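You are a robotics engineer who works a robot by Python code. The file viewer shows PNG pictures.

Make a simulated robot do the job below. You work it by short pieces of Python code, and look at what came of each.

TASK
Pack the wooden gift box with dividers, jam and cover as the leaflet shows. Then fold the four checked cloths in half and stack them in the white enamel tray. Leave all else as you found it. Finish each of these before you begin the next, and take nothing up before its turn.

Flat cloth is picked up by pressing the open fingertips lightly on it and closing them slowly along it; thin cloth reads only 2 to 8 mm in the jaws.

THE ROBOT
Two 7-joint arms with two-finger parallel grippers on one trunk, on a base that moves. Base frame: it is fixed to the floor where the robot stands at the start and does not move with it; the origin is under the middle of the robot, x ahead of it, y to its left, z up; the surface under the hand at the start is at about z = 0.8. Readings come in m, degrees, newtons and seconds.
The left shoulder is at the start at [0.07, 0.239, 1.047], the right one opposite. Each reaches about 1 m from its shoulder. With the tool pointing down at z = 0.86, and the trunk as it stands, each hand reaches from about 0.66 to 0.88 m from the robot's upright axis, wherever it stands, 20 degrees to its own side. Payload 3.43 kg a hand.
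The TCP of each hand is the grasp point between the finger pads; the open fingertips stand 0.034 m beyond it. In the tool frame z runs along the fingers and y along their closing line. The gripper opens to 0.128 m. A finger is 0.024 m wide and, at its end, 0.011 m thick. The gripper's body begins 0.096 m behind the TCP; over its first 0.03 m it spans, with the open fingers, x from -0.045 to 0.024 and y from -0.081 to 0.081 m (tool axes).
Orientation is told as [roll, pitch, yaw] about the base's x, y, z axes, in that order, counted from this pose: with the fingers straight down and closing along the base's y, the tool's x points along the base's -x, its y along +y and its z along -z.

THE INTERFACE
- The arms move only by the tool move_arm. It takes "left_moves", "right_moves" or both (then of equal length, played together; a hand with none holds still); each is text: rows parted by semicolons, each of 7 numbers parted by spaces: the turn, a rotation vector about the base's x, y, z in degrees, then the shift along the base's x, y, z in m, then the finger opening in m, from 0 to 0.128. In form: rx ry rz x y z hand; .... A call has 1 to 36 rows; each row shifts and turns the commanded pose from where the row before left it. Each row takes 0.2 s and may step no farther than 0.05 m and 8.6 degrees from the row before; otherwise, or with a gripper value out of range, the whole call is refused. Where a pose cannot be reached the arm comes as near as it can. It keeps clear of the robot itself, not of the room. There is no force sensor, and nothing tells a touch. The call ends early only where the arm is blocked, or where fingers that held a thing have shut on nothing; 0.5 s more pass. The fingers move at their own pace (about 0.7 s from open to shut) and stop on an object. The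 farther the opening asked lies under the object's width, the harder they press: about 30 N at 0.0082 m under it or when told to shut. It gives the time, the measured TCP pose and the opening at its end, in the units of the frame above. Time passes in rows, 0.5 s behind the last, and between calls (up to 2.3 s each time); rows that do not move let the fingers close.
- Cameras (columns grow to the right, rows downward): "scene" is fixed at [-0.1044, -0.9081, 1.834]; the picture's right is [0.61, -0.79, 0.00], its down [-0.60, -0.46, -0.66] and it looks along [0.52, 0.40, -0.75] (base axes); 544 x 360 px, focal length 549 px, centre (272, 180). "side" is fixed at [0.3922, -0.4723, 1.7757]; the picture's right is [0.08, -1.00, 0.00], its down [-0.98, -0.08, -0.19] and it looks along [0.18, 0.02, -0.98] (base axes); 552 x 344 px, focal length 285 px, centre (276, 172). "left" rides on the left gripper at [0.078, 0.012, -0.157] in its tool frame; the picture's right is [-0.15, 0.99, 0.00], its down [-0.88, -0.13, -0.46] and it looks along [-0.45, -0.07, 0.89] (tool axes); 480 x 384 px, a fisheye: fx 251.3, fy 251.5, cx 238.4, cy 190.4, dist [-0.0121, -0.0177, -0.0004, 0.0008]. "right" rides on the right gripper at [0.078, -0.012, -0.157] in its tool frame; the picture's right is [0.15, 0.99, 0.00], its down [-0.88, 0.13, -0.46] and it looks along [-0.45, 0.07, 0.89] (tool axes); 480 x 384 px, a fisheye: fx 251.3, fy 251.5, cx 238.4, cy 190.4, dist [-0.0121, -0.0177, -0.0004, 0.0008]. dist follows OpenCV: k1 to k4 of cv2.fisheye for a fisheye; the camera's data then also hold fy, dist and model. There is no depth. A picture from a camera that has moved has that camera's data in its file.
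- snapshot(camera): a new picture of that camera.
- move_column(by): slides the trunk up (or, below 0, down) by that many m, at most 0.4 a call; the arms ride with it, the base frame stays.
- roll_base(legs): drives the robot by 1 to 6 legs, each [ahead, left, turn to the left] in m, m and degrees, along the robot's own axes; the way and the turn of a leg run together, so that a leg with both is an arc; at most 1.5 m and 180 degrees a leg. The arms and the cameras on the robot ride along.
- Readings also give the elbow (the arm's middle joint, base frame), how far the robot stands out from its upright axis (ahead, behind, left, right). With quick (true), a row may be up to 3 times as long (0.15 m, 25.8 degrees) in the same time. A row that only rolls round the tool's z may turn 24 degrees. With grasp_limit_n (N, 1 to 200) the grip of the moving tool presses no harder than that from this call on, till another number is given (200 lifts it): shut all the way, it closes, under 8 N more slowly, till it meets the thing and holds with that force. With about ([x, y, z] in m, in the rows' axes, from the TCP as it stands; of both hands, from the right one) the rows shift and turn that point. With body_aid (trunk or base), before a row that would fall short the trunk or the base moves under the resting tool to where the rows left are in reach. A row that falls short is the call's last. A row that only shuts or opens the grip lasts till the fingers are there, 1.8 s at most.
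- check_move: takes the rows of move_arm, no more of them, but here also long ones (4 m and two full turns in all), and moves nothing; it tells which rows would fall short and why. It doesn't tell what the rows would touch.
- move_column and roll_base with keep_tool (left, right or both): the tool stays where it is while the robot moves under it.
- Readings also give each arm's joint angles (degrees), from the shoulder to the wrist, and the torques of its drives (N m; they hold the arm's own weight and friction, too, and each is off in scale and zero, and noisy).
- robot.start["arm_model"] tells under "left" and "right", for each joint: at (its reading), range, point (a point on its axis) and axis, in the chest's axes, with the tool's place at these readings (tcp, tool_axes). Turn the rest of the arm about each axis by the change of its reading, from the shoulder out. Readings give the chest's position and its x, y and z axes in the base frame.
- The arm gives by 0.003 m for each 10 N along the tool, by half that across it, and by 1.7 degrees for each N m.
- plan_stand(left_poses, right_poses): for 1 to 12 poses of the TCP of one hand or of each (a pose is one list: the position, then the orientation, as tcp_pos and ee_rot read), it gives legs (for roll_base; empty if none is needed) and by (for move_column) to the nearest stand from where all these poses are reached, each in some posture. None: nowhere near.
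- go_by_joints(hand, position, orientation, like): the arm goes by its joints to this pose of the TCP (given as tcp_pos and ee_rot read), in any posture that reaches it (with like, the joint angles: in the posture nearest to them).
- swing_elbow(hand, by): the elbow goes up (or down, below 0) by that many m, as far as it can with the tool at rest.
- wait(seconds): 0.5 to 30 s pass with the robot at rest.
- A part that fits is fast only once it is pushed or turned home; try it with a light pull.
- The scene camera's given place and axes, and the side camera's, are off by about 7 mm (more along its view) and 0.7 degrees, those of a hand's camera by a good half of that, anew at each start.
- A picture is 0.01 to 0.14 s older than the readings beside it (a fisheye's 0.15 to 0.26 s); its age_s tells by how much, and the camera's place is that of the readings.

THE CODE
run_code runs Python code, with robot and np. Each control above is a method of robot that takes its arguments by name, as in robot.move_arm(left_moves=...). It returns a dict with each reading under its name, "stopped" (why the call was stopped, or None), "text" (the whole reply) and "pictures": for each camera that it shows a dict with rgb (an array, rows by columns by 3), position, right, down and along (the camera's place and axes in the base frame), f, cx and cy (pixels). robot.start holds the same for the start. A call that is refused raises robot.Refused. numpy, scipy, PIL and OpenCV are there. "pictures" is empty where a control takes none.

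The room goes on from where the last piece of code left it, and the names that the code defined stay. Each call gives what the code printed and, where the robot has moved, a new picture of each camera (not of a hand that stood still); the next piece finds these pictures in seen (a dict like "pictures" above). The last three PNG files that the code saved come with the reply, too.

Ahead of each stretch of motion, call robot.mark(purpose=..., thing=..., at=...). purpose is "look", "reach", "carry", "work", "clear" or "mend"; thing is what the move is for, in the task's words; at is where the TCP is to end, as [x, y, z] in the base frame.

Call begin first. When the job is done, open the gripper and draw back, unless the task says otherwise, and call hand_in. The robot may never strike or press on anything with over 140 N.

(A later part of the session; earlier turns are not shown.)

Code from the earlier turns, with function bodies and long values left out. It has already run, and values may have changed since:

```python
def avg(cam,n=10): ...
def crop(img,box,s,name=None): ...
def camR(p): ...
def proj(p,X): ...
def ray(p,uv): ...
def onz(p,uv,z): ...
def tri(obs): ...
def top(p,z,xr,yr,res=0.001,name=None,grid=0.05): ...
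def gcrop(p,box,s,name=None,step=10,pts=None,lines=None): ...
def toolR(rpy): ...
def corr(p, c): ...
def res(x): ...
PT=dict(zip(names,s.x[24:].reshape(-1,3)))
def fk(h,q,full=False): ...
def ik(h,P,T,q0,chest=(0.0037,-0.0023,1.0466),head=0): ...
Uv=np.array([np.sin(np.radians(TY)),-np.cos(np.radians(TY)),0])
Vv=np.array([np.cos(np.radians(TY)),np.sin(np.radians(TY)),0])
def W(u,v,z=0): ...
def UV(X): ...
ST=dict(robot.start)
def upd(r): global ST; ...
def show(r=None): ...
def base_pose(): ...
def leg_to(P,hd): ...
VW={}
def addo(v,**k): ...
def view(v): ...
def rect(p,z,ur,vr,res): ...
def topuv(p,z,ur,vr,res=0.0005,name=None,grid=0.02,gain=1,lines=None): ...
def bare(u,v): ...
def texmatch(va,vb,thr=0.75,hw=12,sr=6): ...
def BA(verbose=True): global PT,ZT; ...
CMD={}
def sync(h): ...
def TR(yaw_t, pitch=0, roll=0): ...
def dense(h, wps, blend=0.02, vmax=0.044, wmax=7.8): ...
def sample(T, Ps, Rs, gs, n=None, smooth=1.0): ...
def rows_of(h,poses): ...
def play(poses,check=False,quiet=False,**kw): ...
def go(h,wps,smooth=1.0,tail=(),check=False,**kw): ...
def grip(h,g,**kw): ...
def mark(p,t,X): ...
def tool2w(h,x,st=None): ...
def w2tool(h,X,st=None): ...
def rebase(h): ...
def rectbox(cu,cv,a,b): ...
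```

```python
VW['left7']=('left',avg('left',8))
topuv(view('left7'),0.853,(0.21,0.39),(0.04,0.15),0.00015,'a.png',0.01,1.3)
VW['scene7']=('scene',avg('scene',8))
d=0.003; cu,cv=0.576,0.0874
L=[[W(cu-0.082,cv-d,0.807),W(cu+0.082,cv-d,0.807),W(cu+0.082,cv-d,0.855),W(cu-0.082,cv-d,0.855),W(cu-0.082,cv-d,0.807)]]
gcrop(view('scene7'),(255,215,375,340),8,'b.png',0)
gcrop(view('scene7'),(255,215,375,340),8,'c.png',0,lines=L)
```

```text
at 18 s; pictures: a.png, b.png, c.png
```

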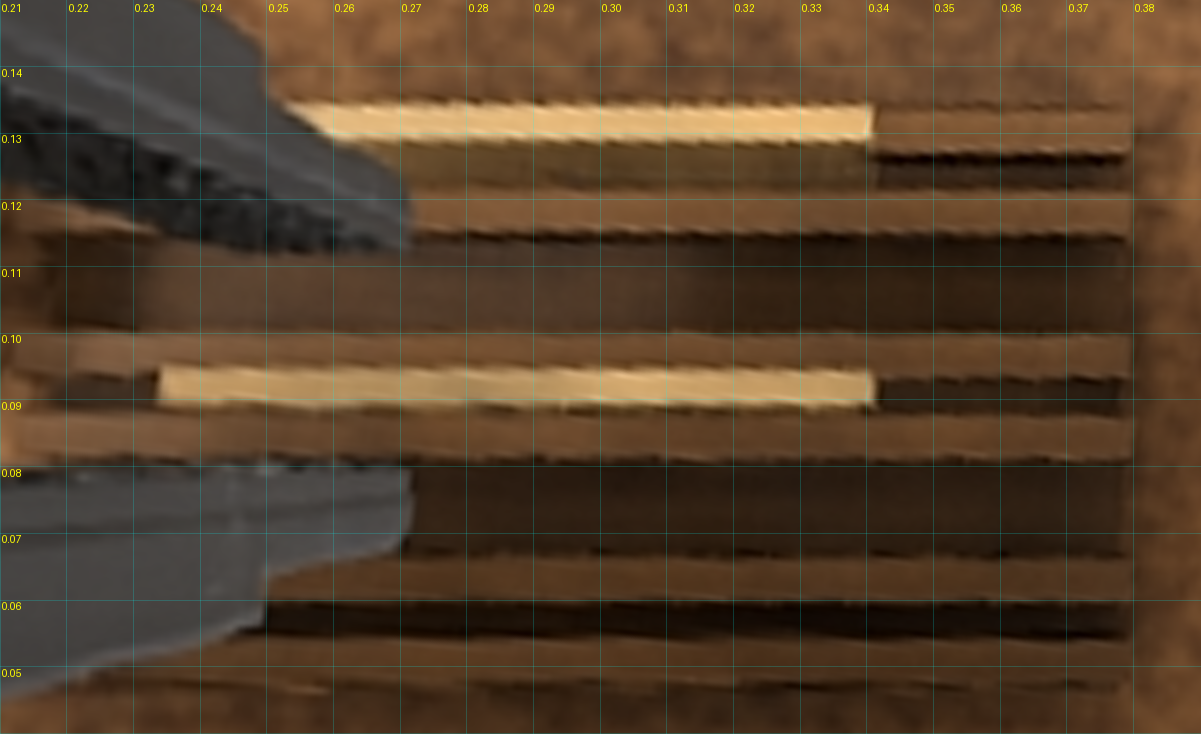

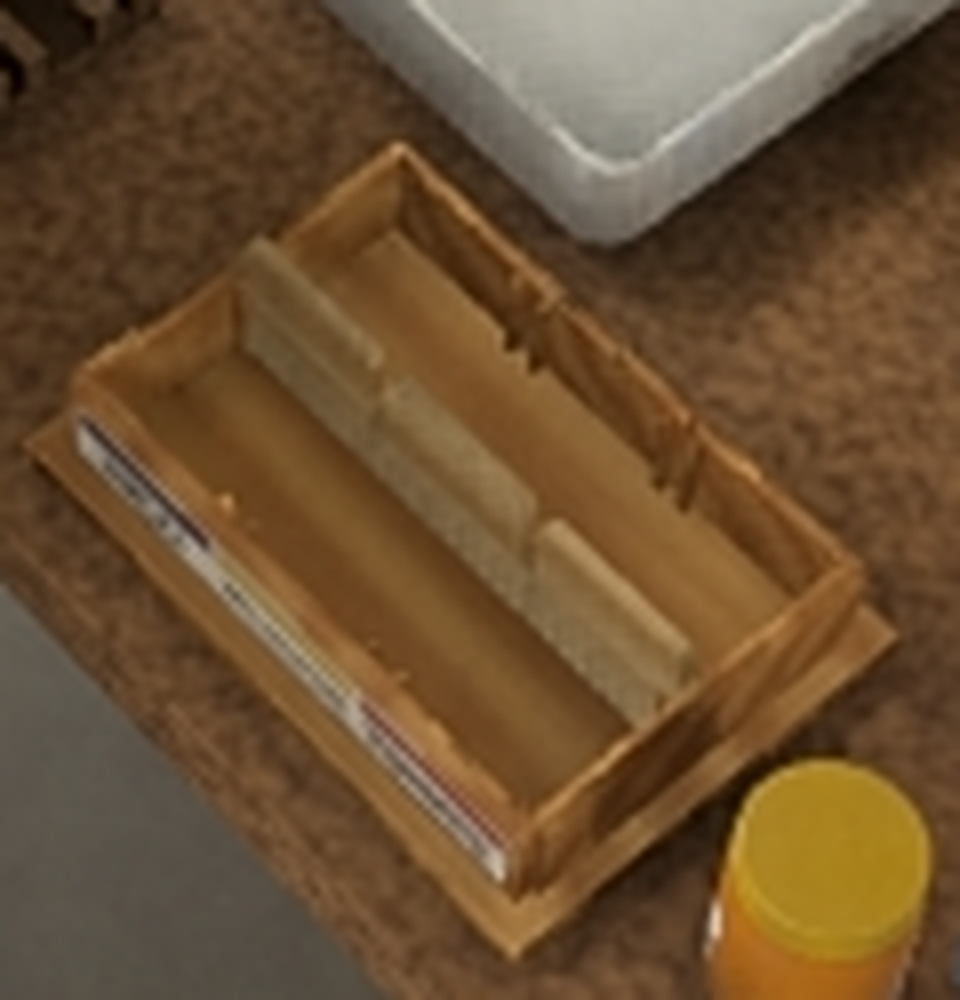

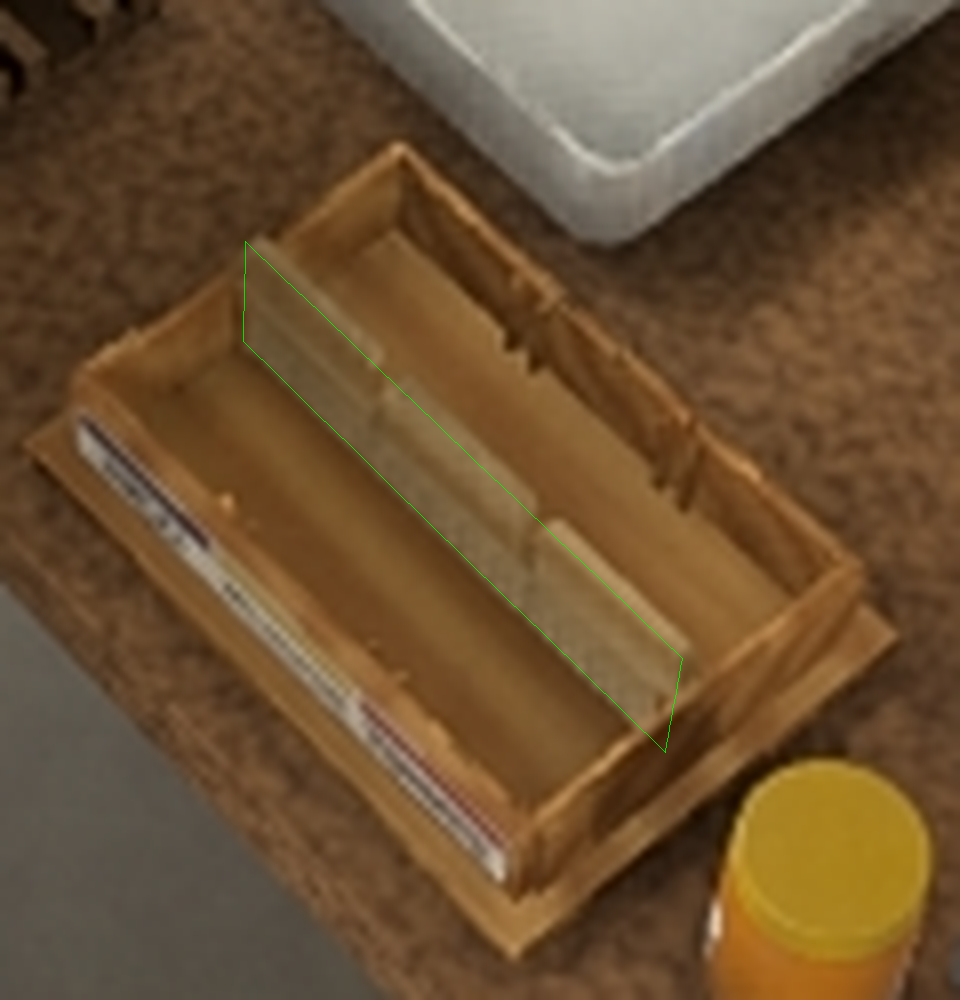

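```python
mark('reach','cross divider',W(0.2655,0.0928,0.865))
go('left',[(W(0.2658,0.0928,0.885),None,0.028,0.025),(W(0.2658,0.0928,0.865),None,0.028,0.025)],tail=[0.0])
assert 0.002<ST['left_finger_gap']<0.008
u0,v0,_=UV(CMD['left'][0])
mark('carry','cross divider',W(0.6035,0.1094,0.867))
go('left',[(W(u0,v0,0.905),None,0,0.03),(W(u0+0.02,v0,0.935),None,0,0.035),(W(0.6035,0.1094,0.935),TR(-0.3),0),(W(0.6035,0.1094,0.924),None,0,0.02)],smooth=1.2)
```

```text
left 4 rows t 19.5 uvz [0.2654 0.0926 0.865 ] err mm [-0.4 -0.2 -0. ] deg [ 0.3 -0.1  0. ] gap 0.0039 q [100.  41. -93. 124. -82.  89.  -8.]
left 16 rows t 23.2 uvz [0.6027 0.1092 0.9239] err mm [-0.8 -0.2 -0.1] deg [-0.4  0.1  0.1] gap 0.0039 q [100.  -5. -84.  87. -81.  95. -87.]
at 23 s; pictures: scene, left, side
```

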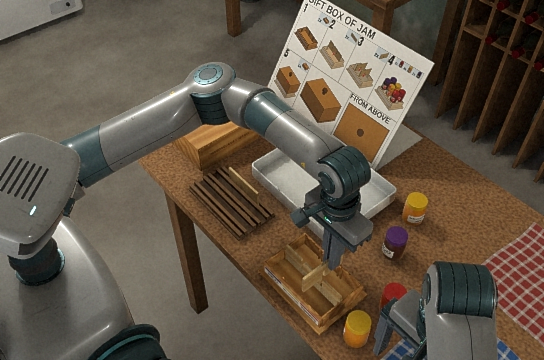

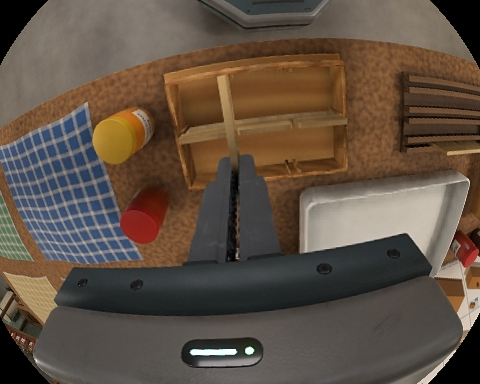

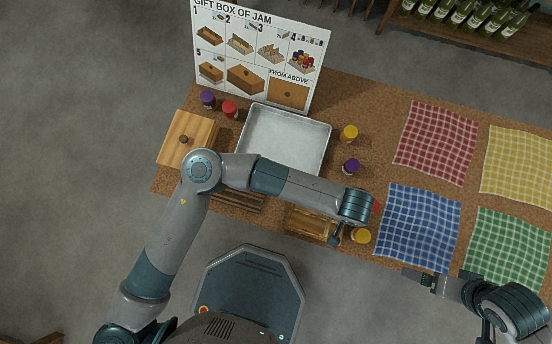

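```python
VW['left8']=('left',avg('left',10))
topuv(view('left8'),0.838,(0.48,0.68),(0.01,0.165),0.00016,'a.png',0.01,1.5)
zt=ST['left_tcp_pos'][2]-0.012
topuv(view('left8'),zt,(0.58,0.63),(0.02,0.12),0.0001,'b.png',0.005,1.3)
gcrop(view('left8'),(170,40,310,200),6,'c.png',10)
print(UV(view('left8')['position']))
```

```text
[0.5885 0.0308 1.0794]
at 23 s; pictures: a.png, b.png, c.png
```

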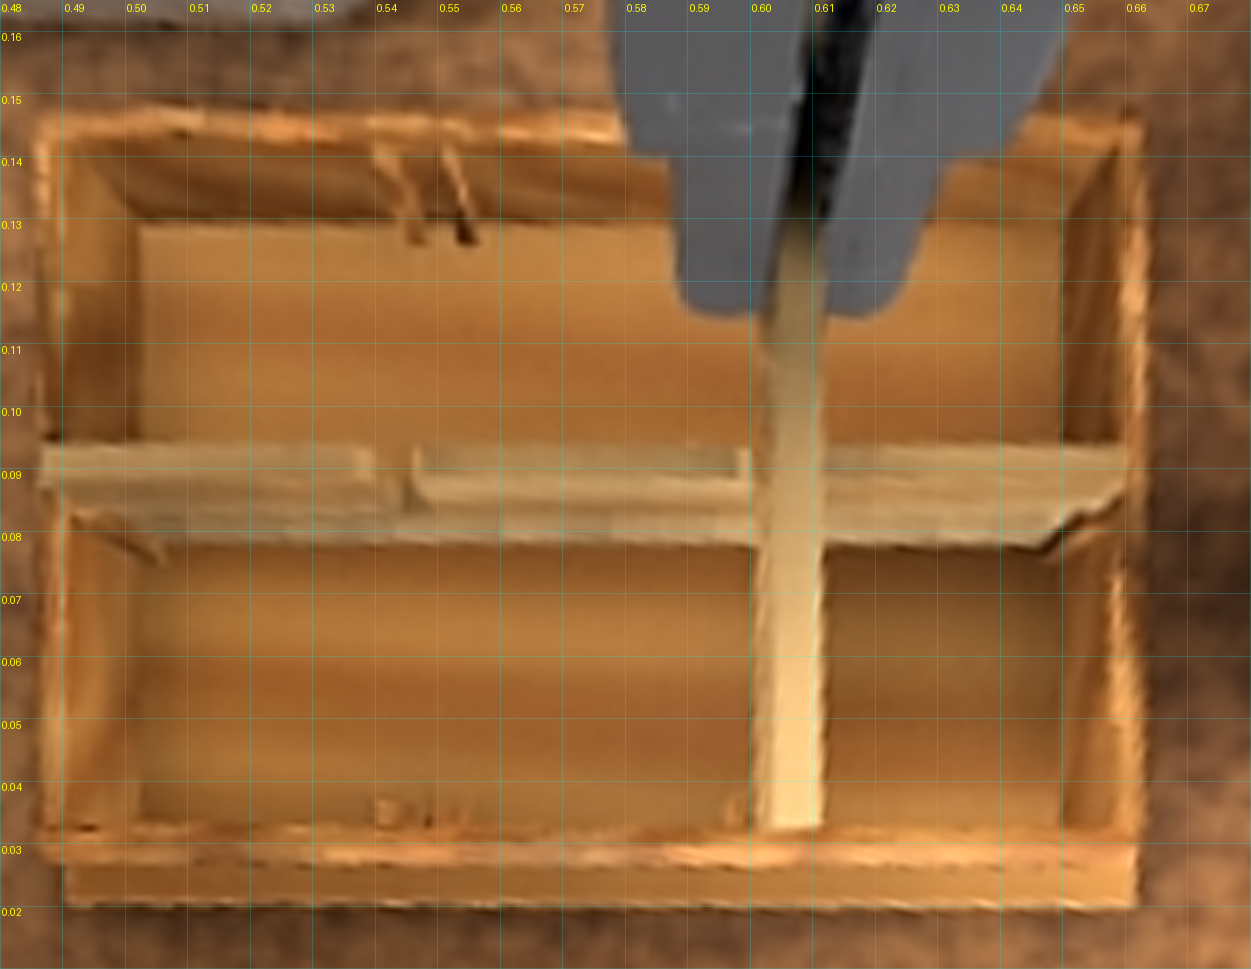

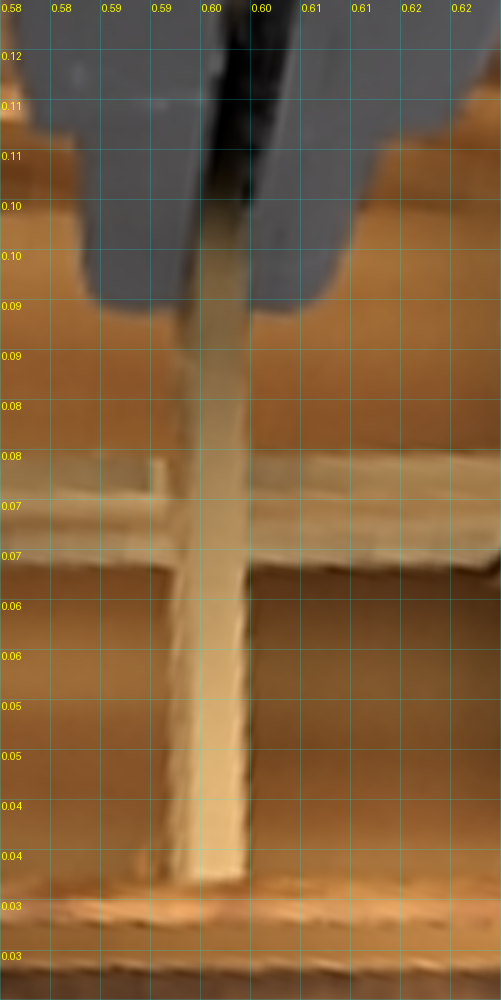

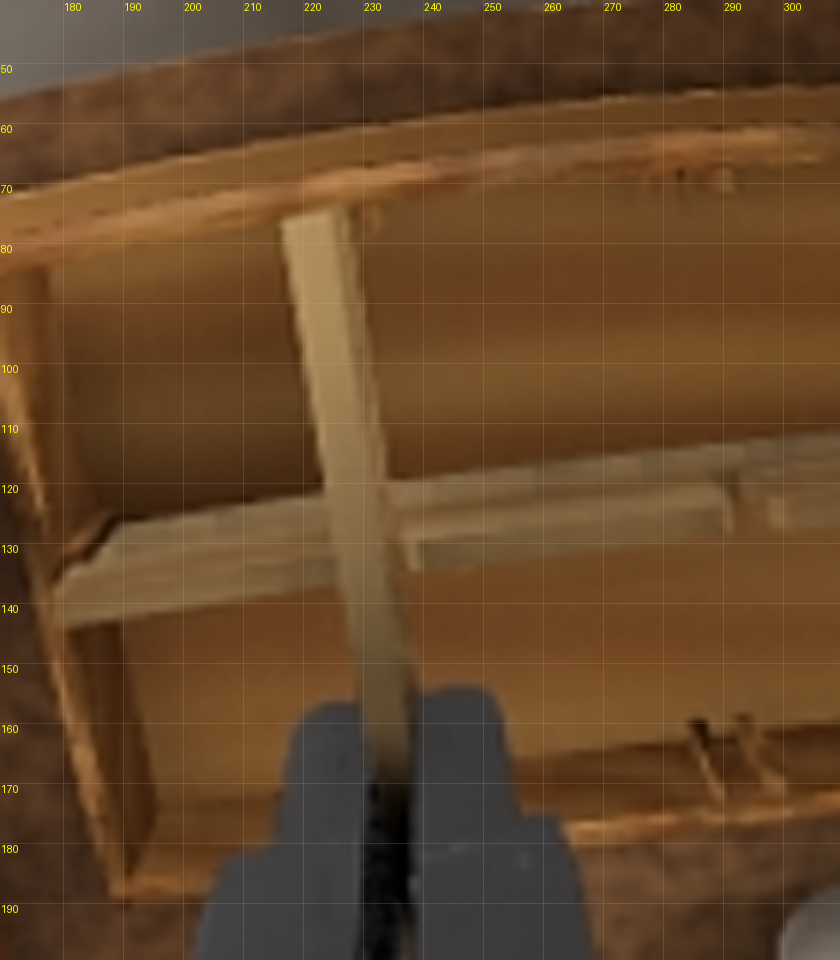

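```python
P=CMD['left'][0]+0.0003*Uv+0.0013*Vv; u0,v0,_=UV(P)
mark('work','cross divider',W(u0,v0,0.867))
go('left',[(W(u0,v0,0.917),None,0,0.008),(W(u0,v0,0.8645),None,0,0.009)])
print(ST['left_joint torques'])
VW['left9']=('left',avg('left',8))
topuv(view('left9'),0.855,(0.48,0.68),(0.01,0.165),0.00018,'a.png',0.01,1.5)
VW['scene9']=('scene',avg('scene',8))
gcrop(view('scene9'),(255,215,375,340),8,'c.png',0)
```

```text
left 8 rows t 25.1 uvz [0.6037 0.1104 0.8669] err mm [-0.1 -0.3  2.4] deg [-0.3  0.1  0.2] gap 0.0039 q [ 96.  -5. -88.  88. -84.  91. -87.]
[20.64, 0.1, 8.67, -0.83, 0.13, -0.24, 0.21]
at 25 s; pictures: scene, left, side, a.png, c.png
```

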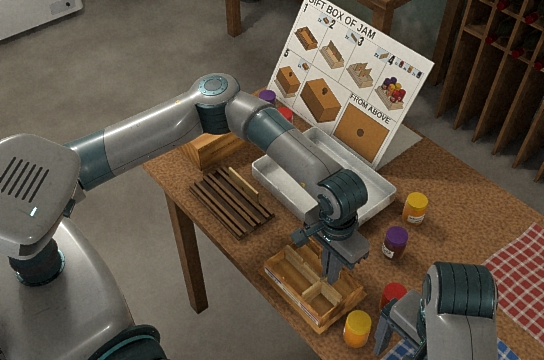

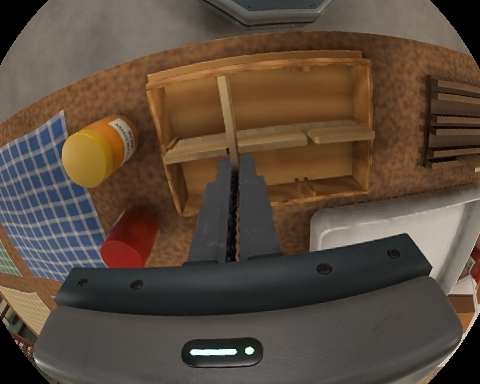

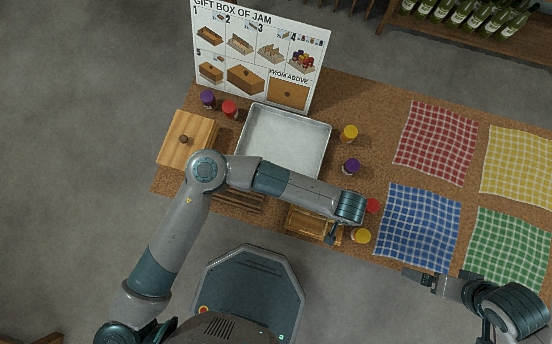

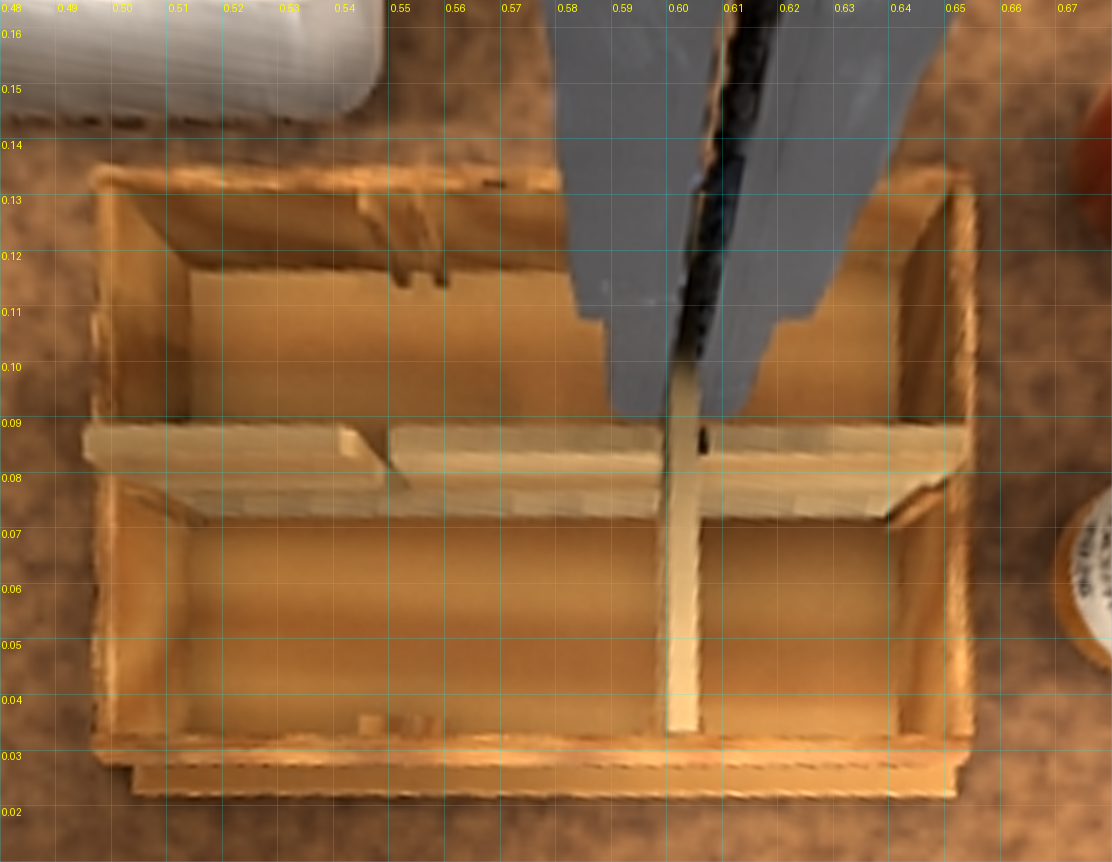

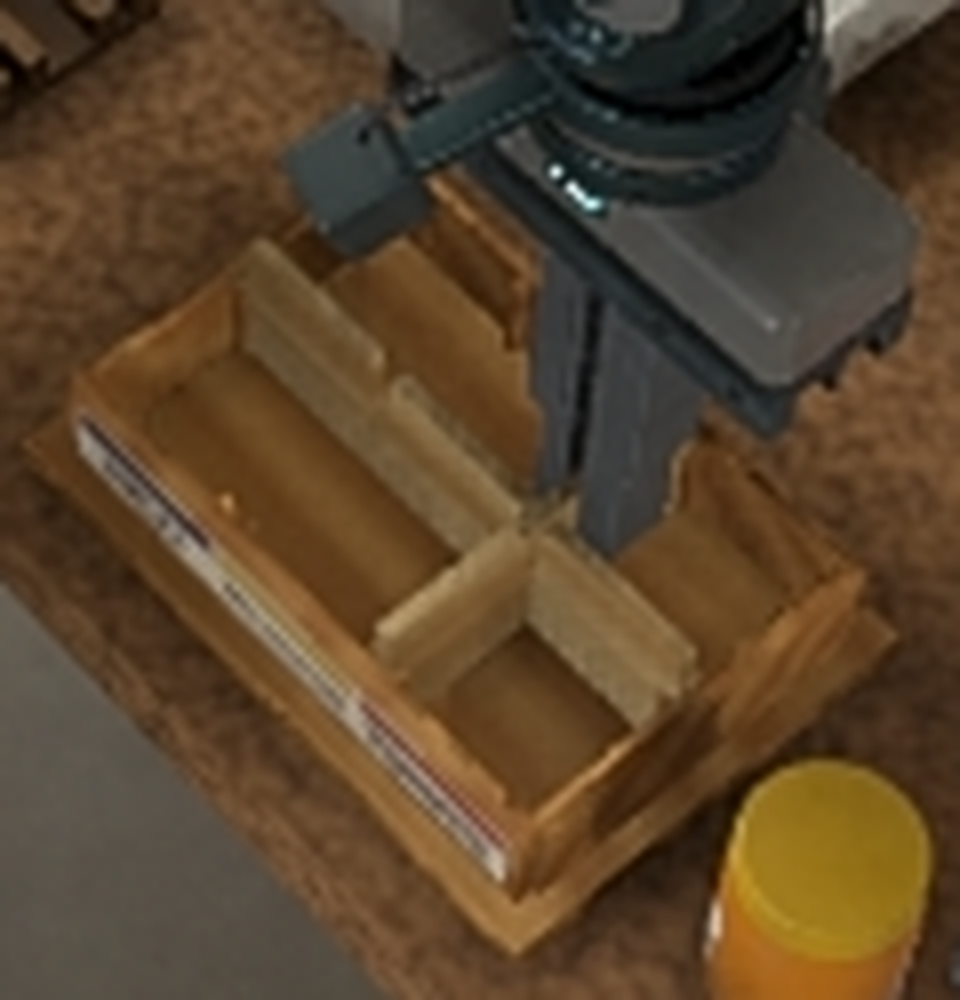

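```python
u0,v0,_=UV(CMD['left'][0]); PLACE1=(u0,v0)
mark('clear','cross divider',W(u0,v0,0.92))
play({'left':[(W(u0,v0,0.8665),CMD['left'][1],0.026)]})
mark('reach','cross divider',W(0.2655,0.1328,0.865))
go('left',[(W(u0,v0,0.92),None,0.028,0.035),(W(0.2655,0.1328,0.92),TR(89.85),0.028),(W(0.2655,0.1328,0.905),None,0.028,0.025)],smooth=1.2)
VW['left10']=('left',avg('left',8))
topuv(view('left10'),0.853,(0.21,0.39),(0.08,0.17),0.00015,'a.png',0.01,1.3)
```

```text
left 1 rows t 25.9 uvz [0.6038 0.1105 0.866 ] err mm [ 0.  -0.2 -0.5] deg [-0.2 -0.1  0.2] gap 0.026 q [ 96.  -5. -88.  88. -84.  91. -87.]
left 15 rows t 29.4 uvz [0.2651 0.1322 0.9055] err mm [-0.4 -0.6  0.5] deg [ 0.  0. -0.] gap 0.026 q [103.  40. -91. 115. -78.  92. -14.]
at 29 s; pictures: scene, left, side, a.png
```

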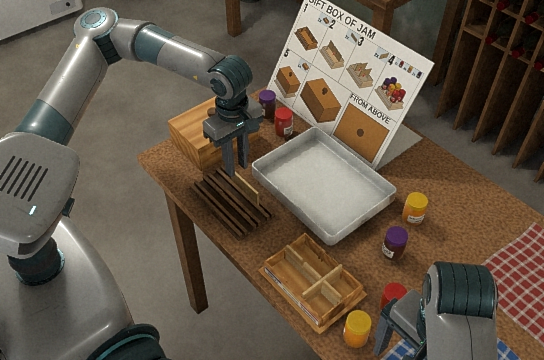

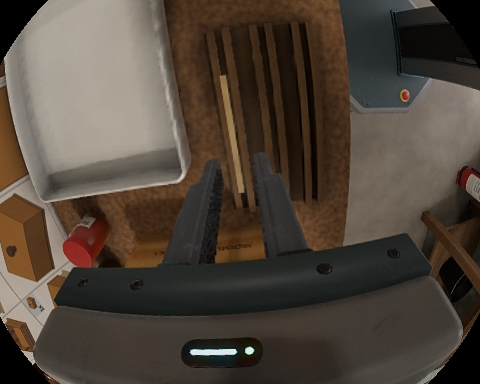

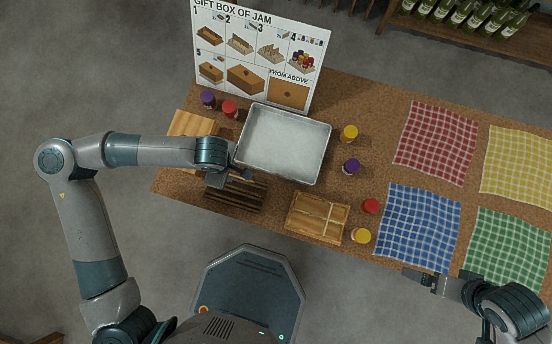

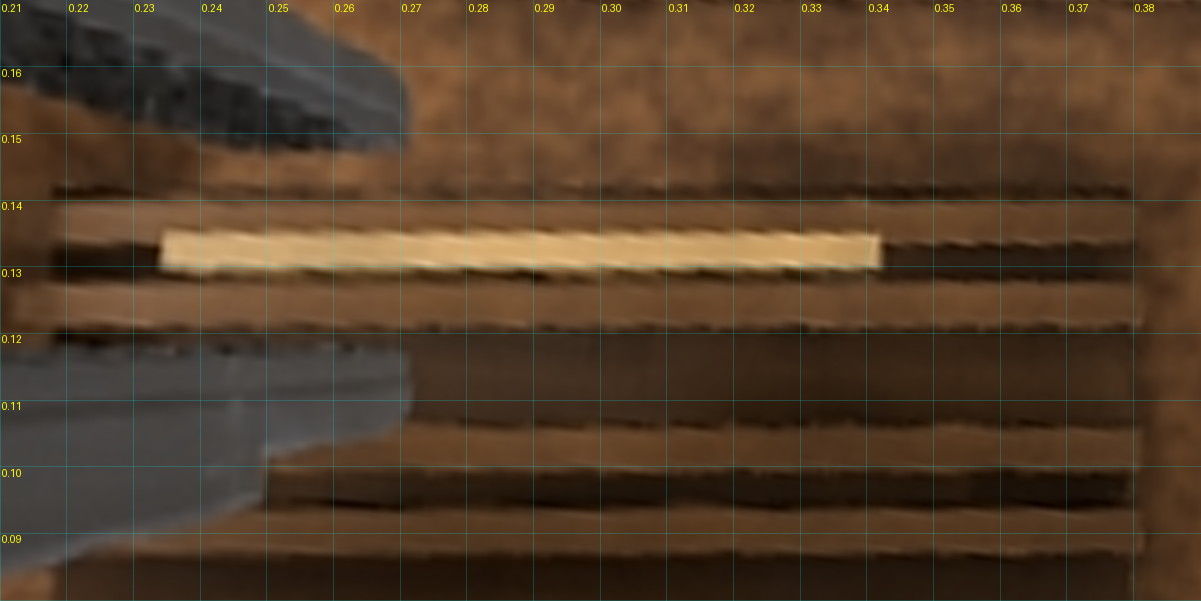

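```python
mark('reach','cross divider',W(0.2665,0.1338,0.865))
go('left',[(W(0.2665,0.1338,0.885),None,0.026,0.025),(W(0.2665,0.1338,0.865),None,0.026,0.025)],tail=[0.0])
assert 0.002<ST['left_finger_gap']<0.008
u0,v0,_=UV(CMD['left'][0]); tu,tv=PLACE1[0]-0.0563,PLACE1[1]+0.0002
mark('carry','cross divider',W(tu,tv,0.867))
go('left',[(W(u0,v0,0.905),None,0,0.03),(W(u0+0.02,v0,0.935),None,0,0.035),(W(tu,tv,0.935),TR(-0.3),0),(W(tu,tv,0.924),None,0,0.02)],smooth=1.2)
VW['left11']=('left',avg('left',10))
topuv(view('left11'),0.855,(0.48,0.68),(0.01,0.165),0.00016,'a.png',0.01,1.5)
zt=ST['left_tcp_pos'][2]-0.012
topuv(view('left11'),zt,(0.52,0.57),(0.02,0.12),0.0001,'b.png',0.01,1.3)
print(UV(view('left11')['position']))
```

```text
left 4 rows t 30.8 uvz [0.266  0.1335 0.8648] err mm [-0.5 -0.3 -0.2] deg [ 0.2 -0.  -0.1] gap 0.0039 q [ 99.  40. -93. 116. -82.  90. -14.]
left 16 rows t 34.5 uvz [0.547  0.1102 0.9239] err mm [-0.5 -0.7 -0.1] deg [0.  0.  0.1] gap 0.0039 q [100.   2. -84.  95. -80.  96. -87.]
[0.5337 0.0318 1.0795]
at 34 s; pictures: scene, left, side, a.png, b.png
```

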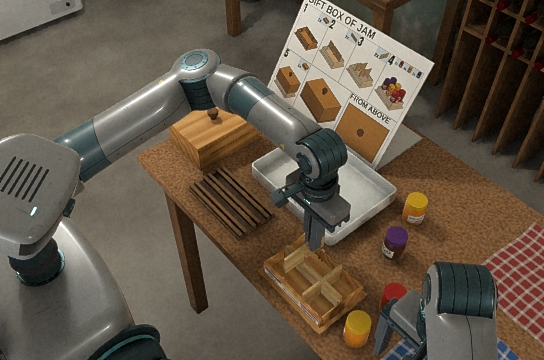

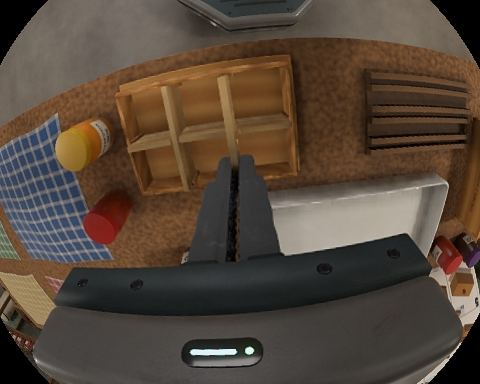

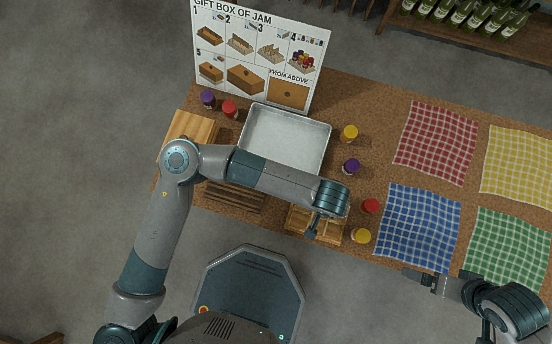

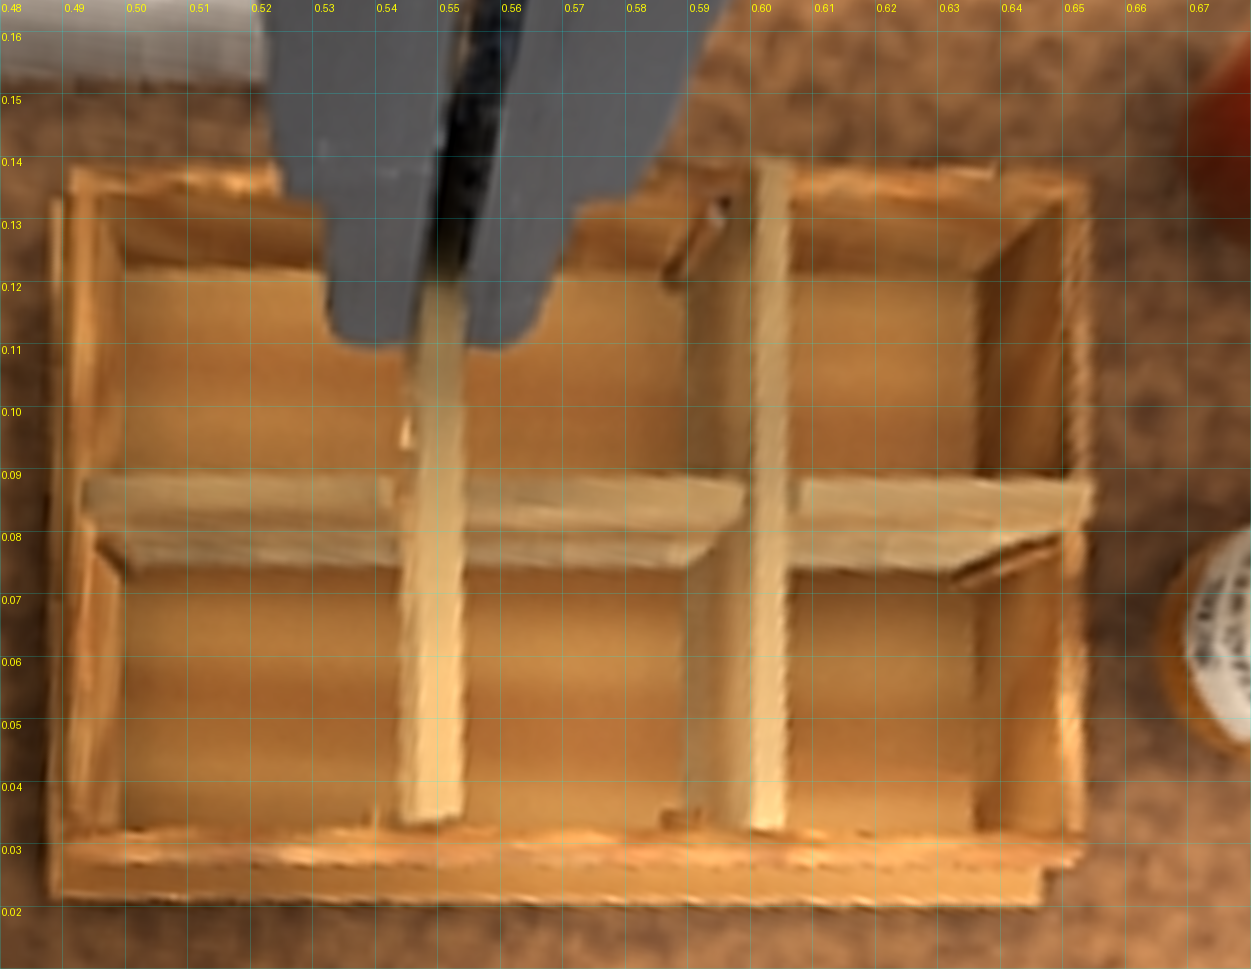

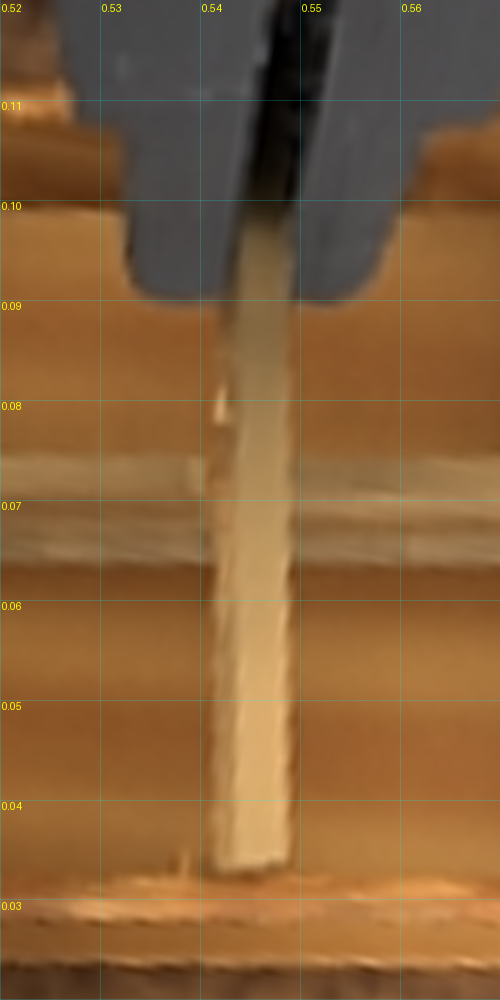

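```python
P=CMD['left'][0]+0.0005*Uv-0.0003*Vv; u0,v0,_=UV(P)
mark('work','cross divider',W(u0,v0,0.867))
go('left',[(W(u0,v0,0.917),None,0,0.008),(W(u0,v0,0.8643),None,0,0.009)])
print(ST['left_joint torques'])
VW['left12']=('left',avg('left',8))
topuv(view('left12'),0.855,(0.48,0.68),(0.01,0.165),0.00018,'a.png',0.01,1.5)
VW['scene12']=('scene',avg('scene',8))
gcrop(view('scene12'),(255,215,375,340),8,'c.png',0)
gcrop(view('left9'),(40,90,180,290),5,'b.png',0)
```

```text
left 8 rows t 36.4 uvz [0.5474 0.1095 0.8668] err mm [-0.6 -1.1  2.5] deg [-0.  -0.1  0.2] gap 0.0039 q [ 95.   2. -87.  96. -85.  92. -86.]
[19.92, -0.41, 7.94, 0.08, 0.46, -0.23, 0.06]
at 36 s; pictures: scene, left, side, a.png, c.png, b.png
```

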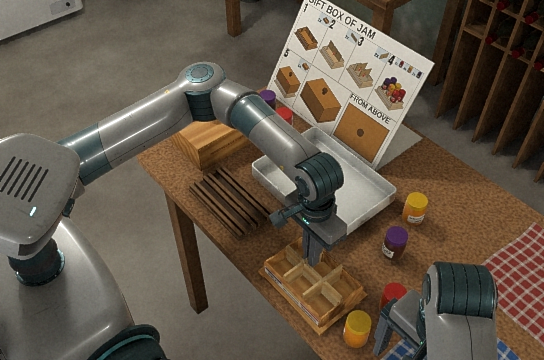

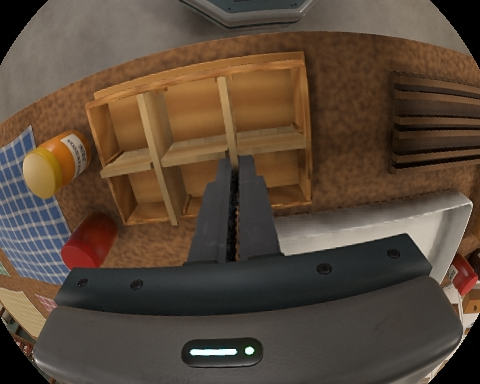

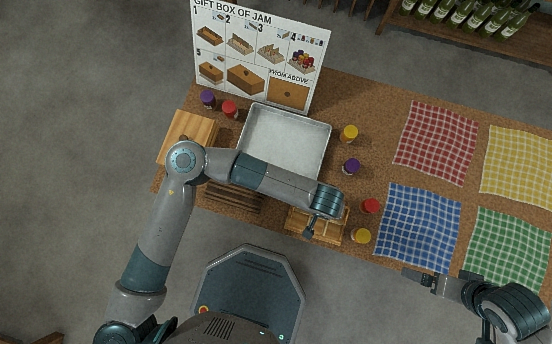

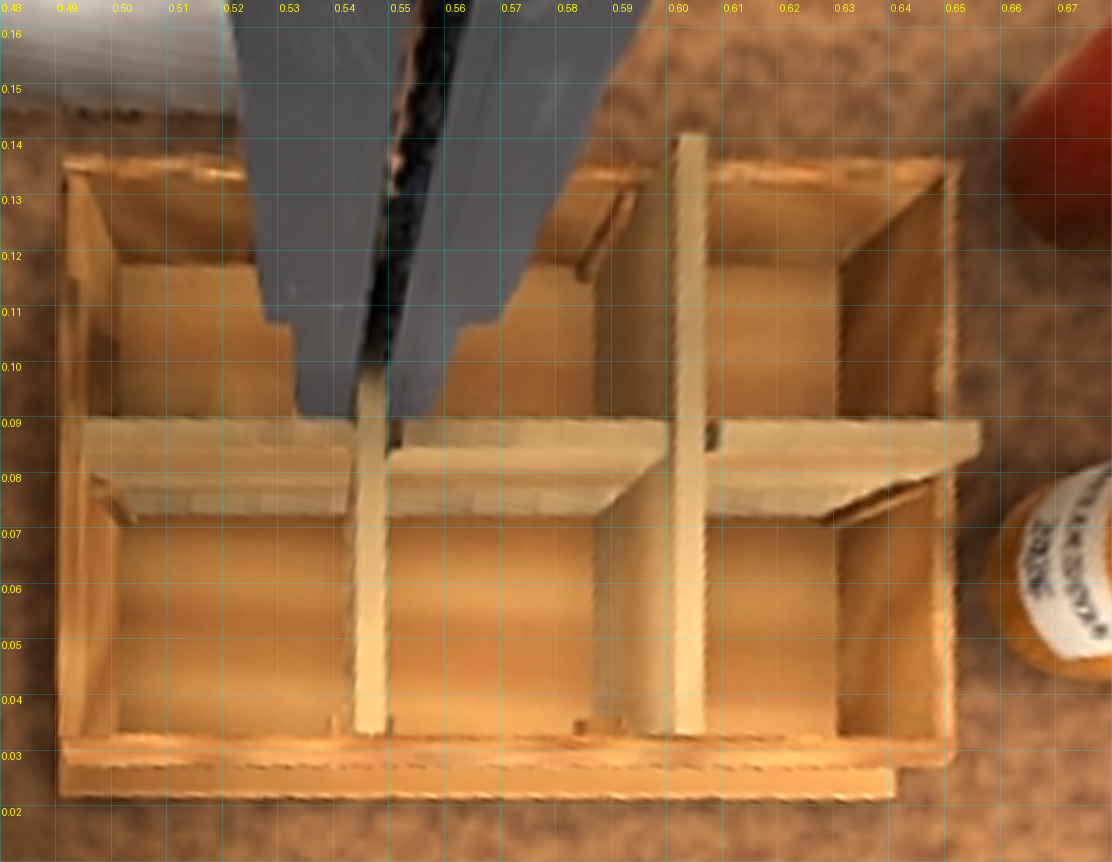

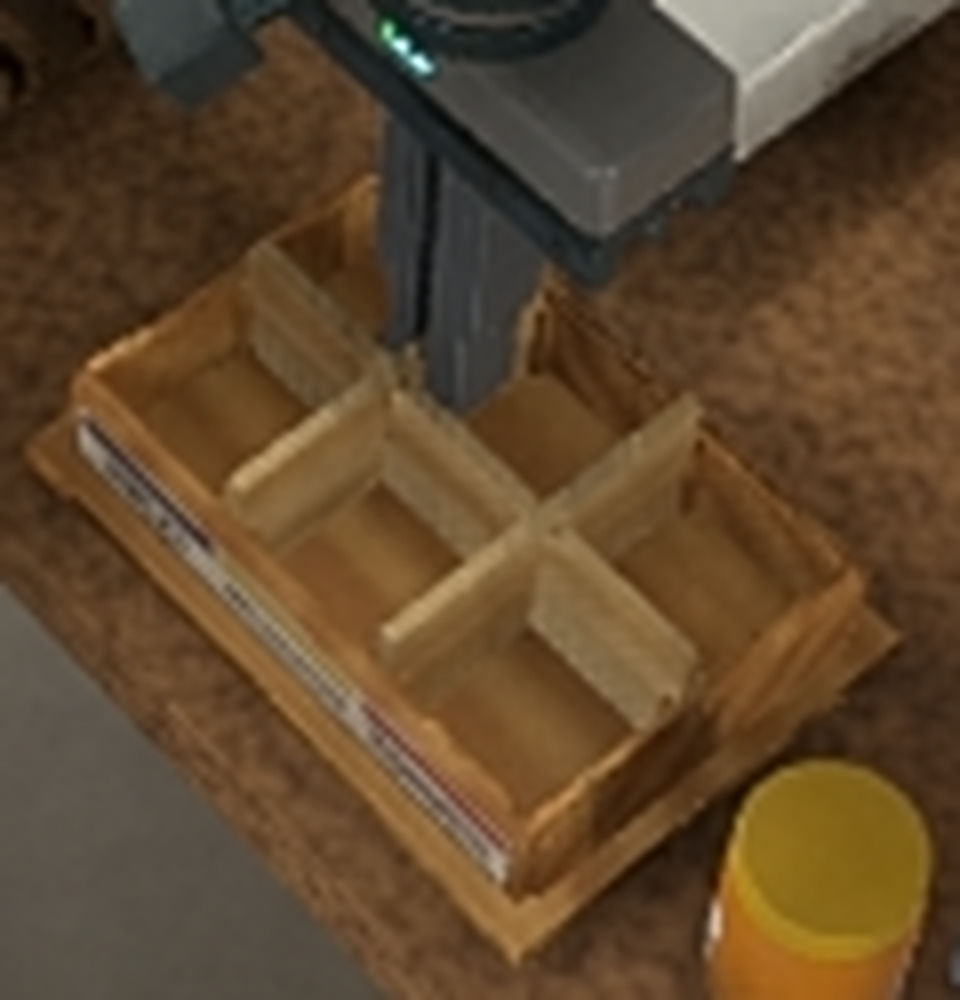

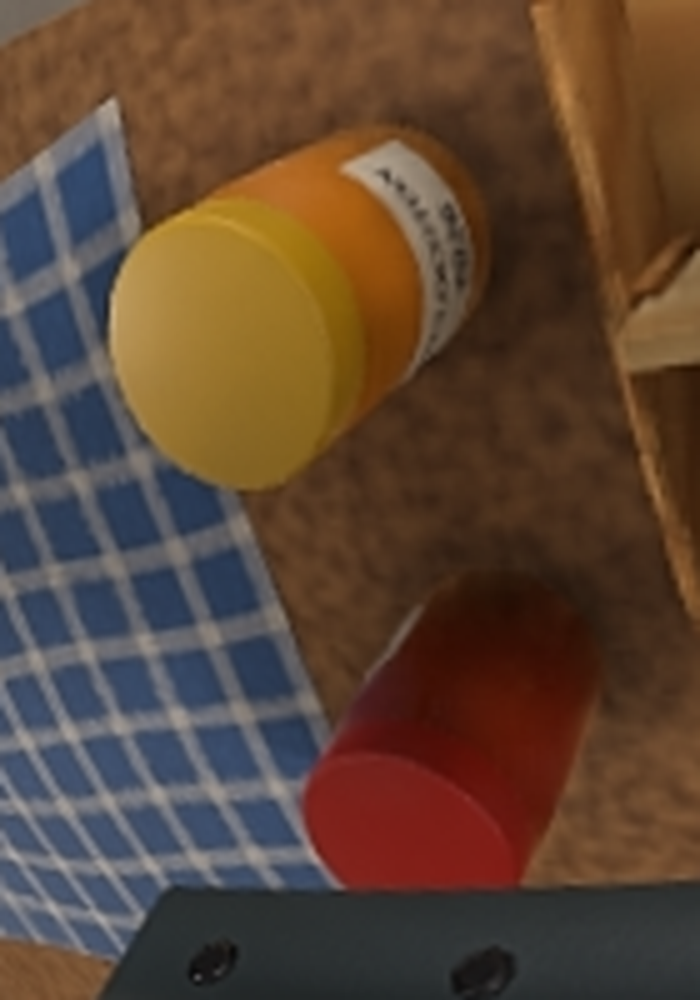

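```python
def circ(u,v,r): return [(u+r*np.cos(a),v+r*np.sin(a)) for a in np.linspace(0,2*np.pi,40)]
J={n:UV(PT[n])[:2] for n in ['Y1','R1','P1','Y2','P2','R2']}
def circ3(u,v,r,z): return [W(a,b,z) for a,b in circ(u,v,r)]
L=[]
for n in J: L+=[circ3(*J[n],0.0225,0.866),circ3(*J[n],0.0235,0.799)]
gcrop(view('left4'),(0,0,280,210),5,'a.png',0,lines=L)
gcrop(view('left10'),(20,190,140,290),8,'b.png',0,lines=L)
gcrop(view('left9'),(40,90,180,290),5,'c.png',0,lines=L)
```

```text
at 36 s; pictures: a.png, b.png, c.png
```

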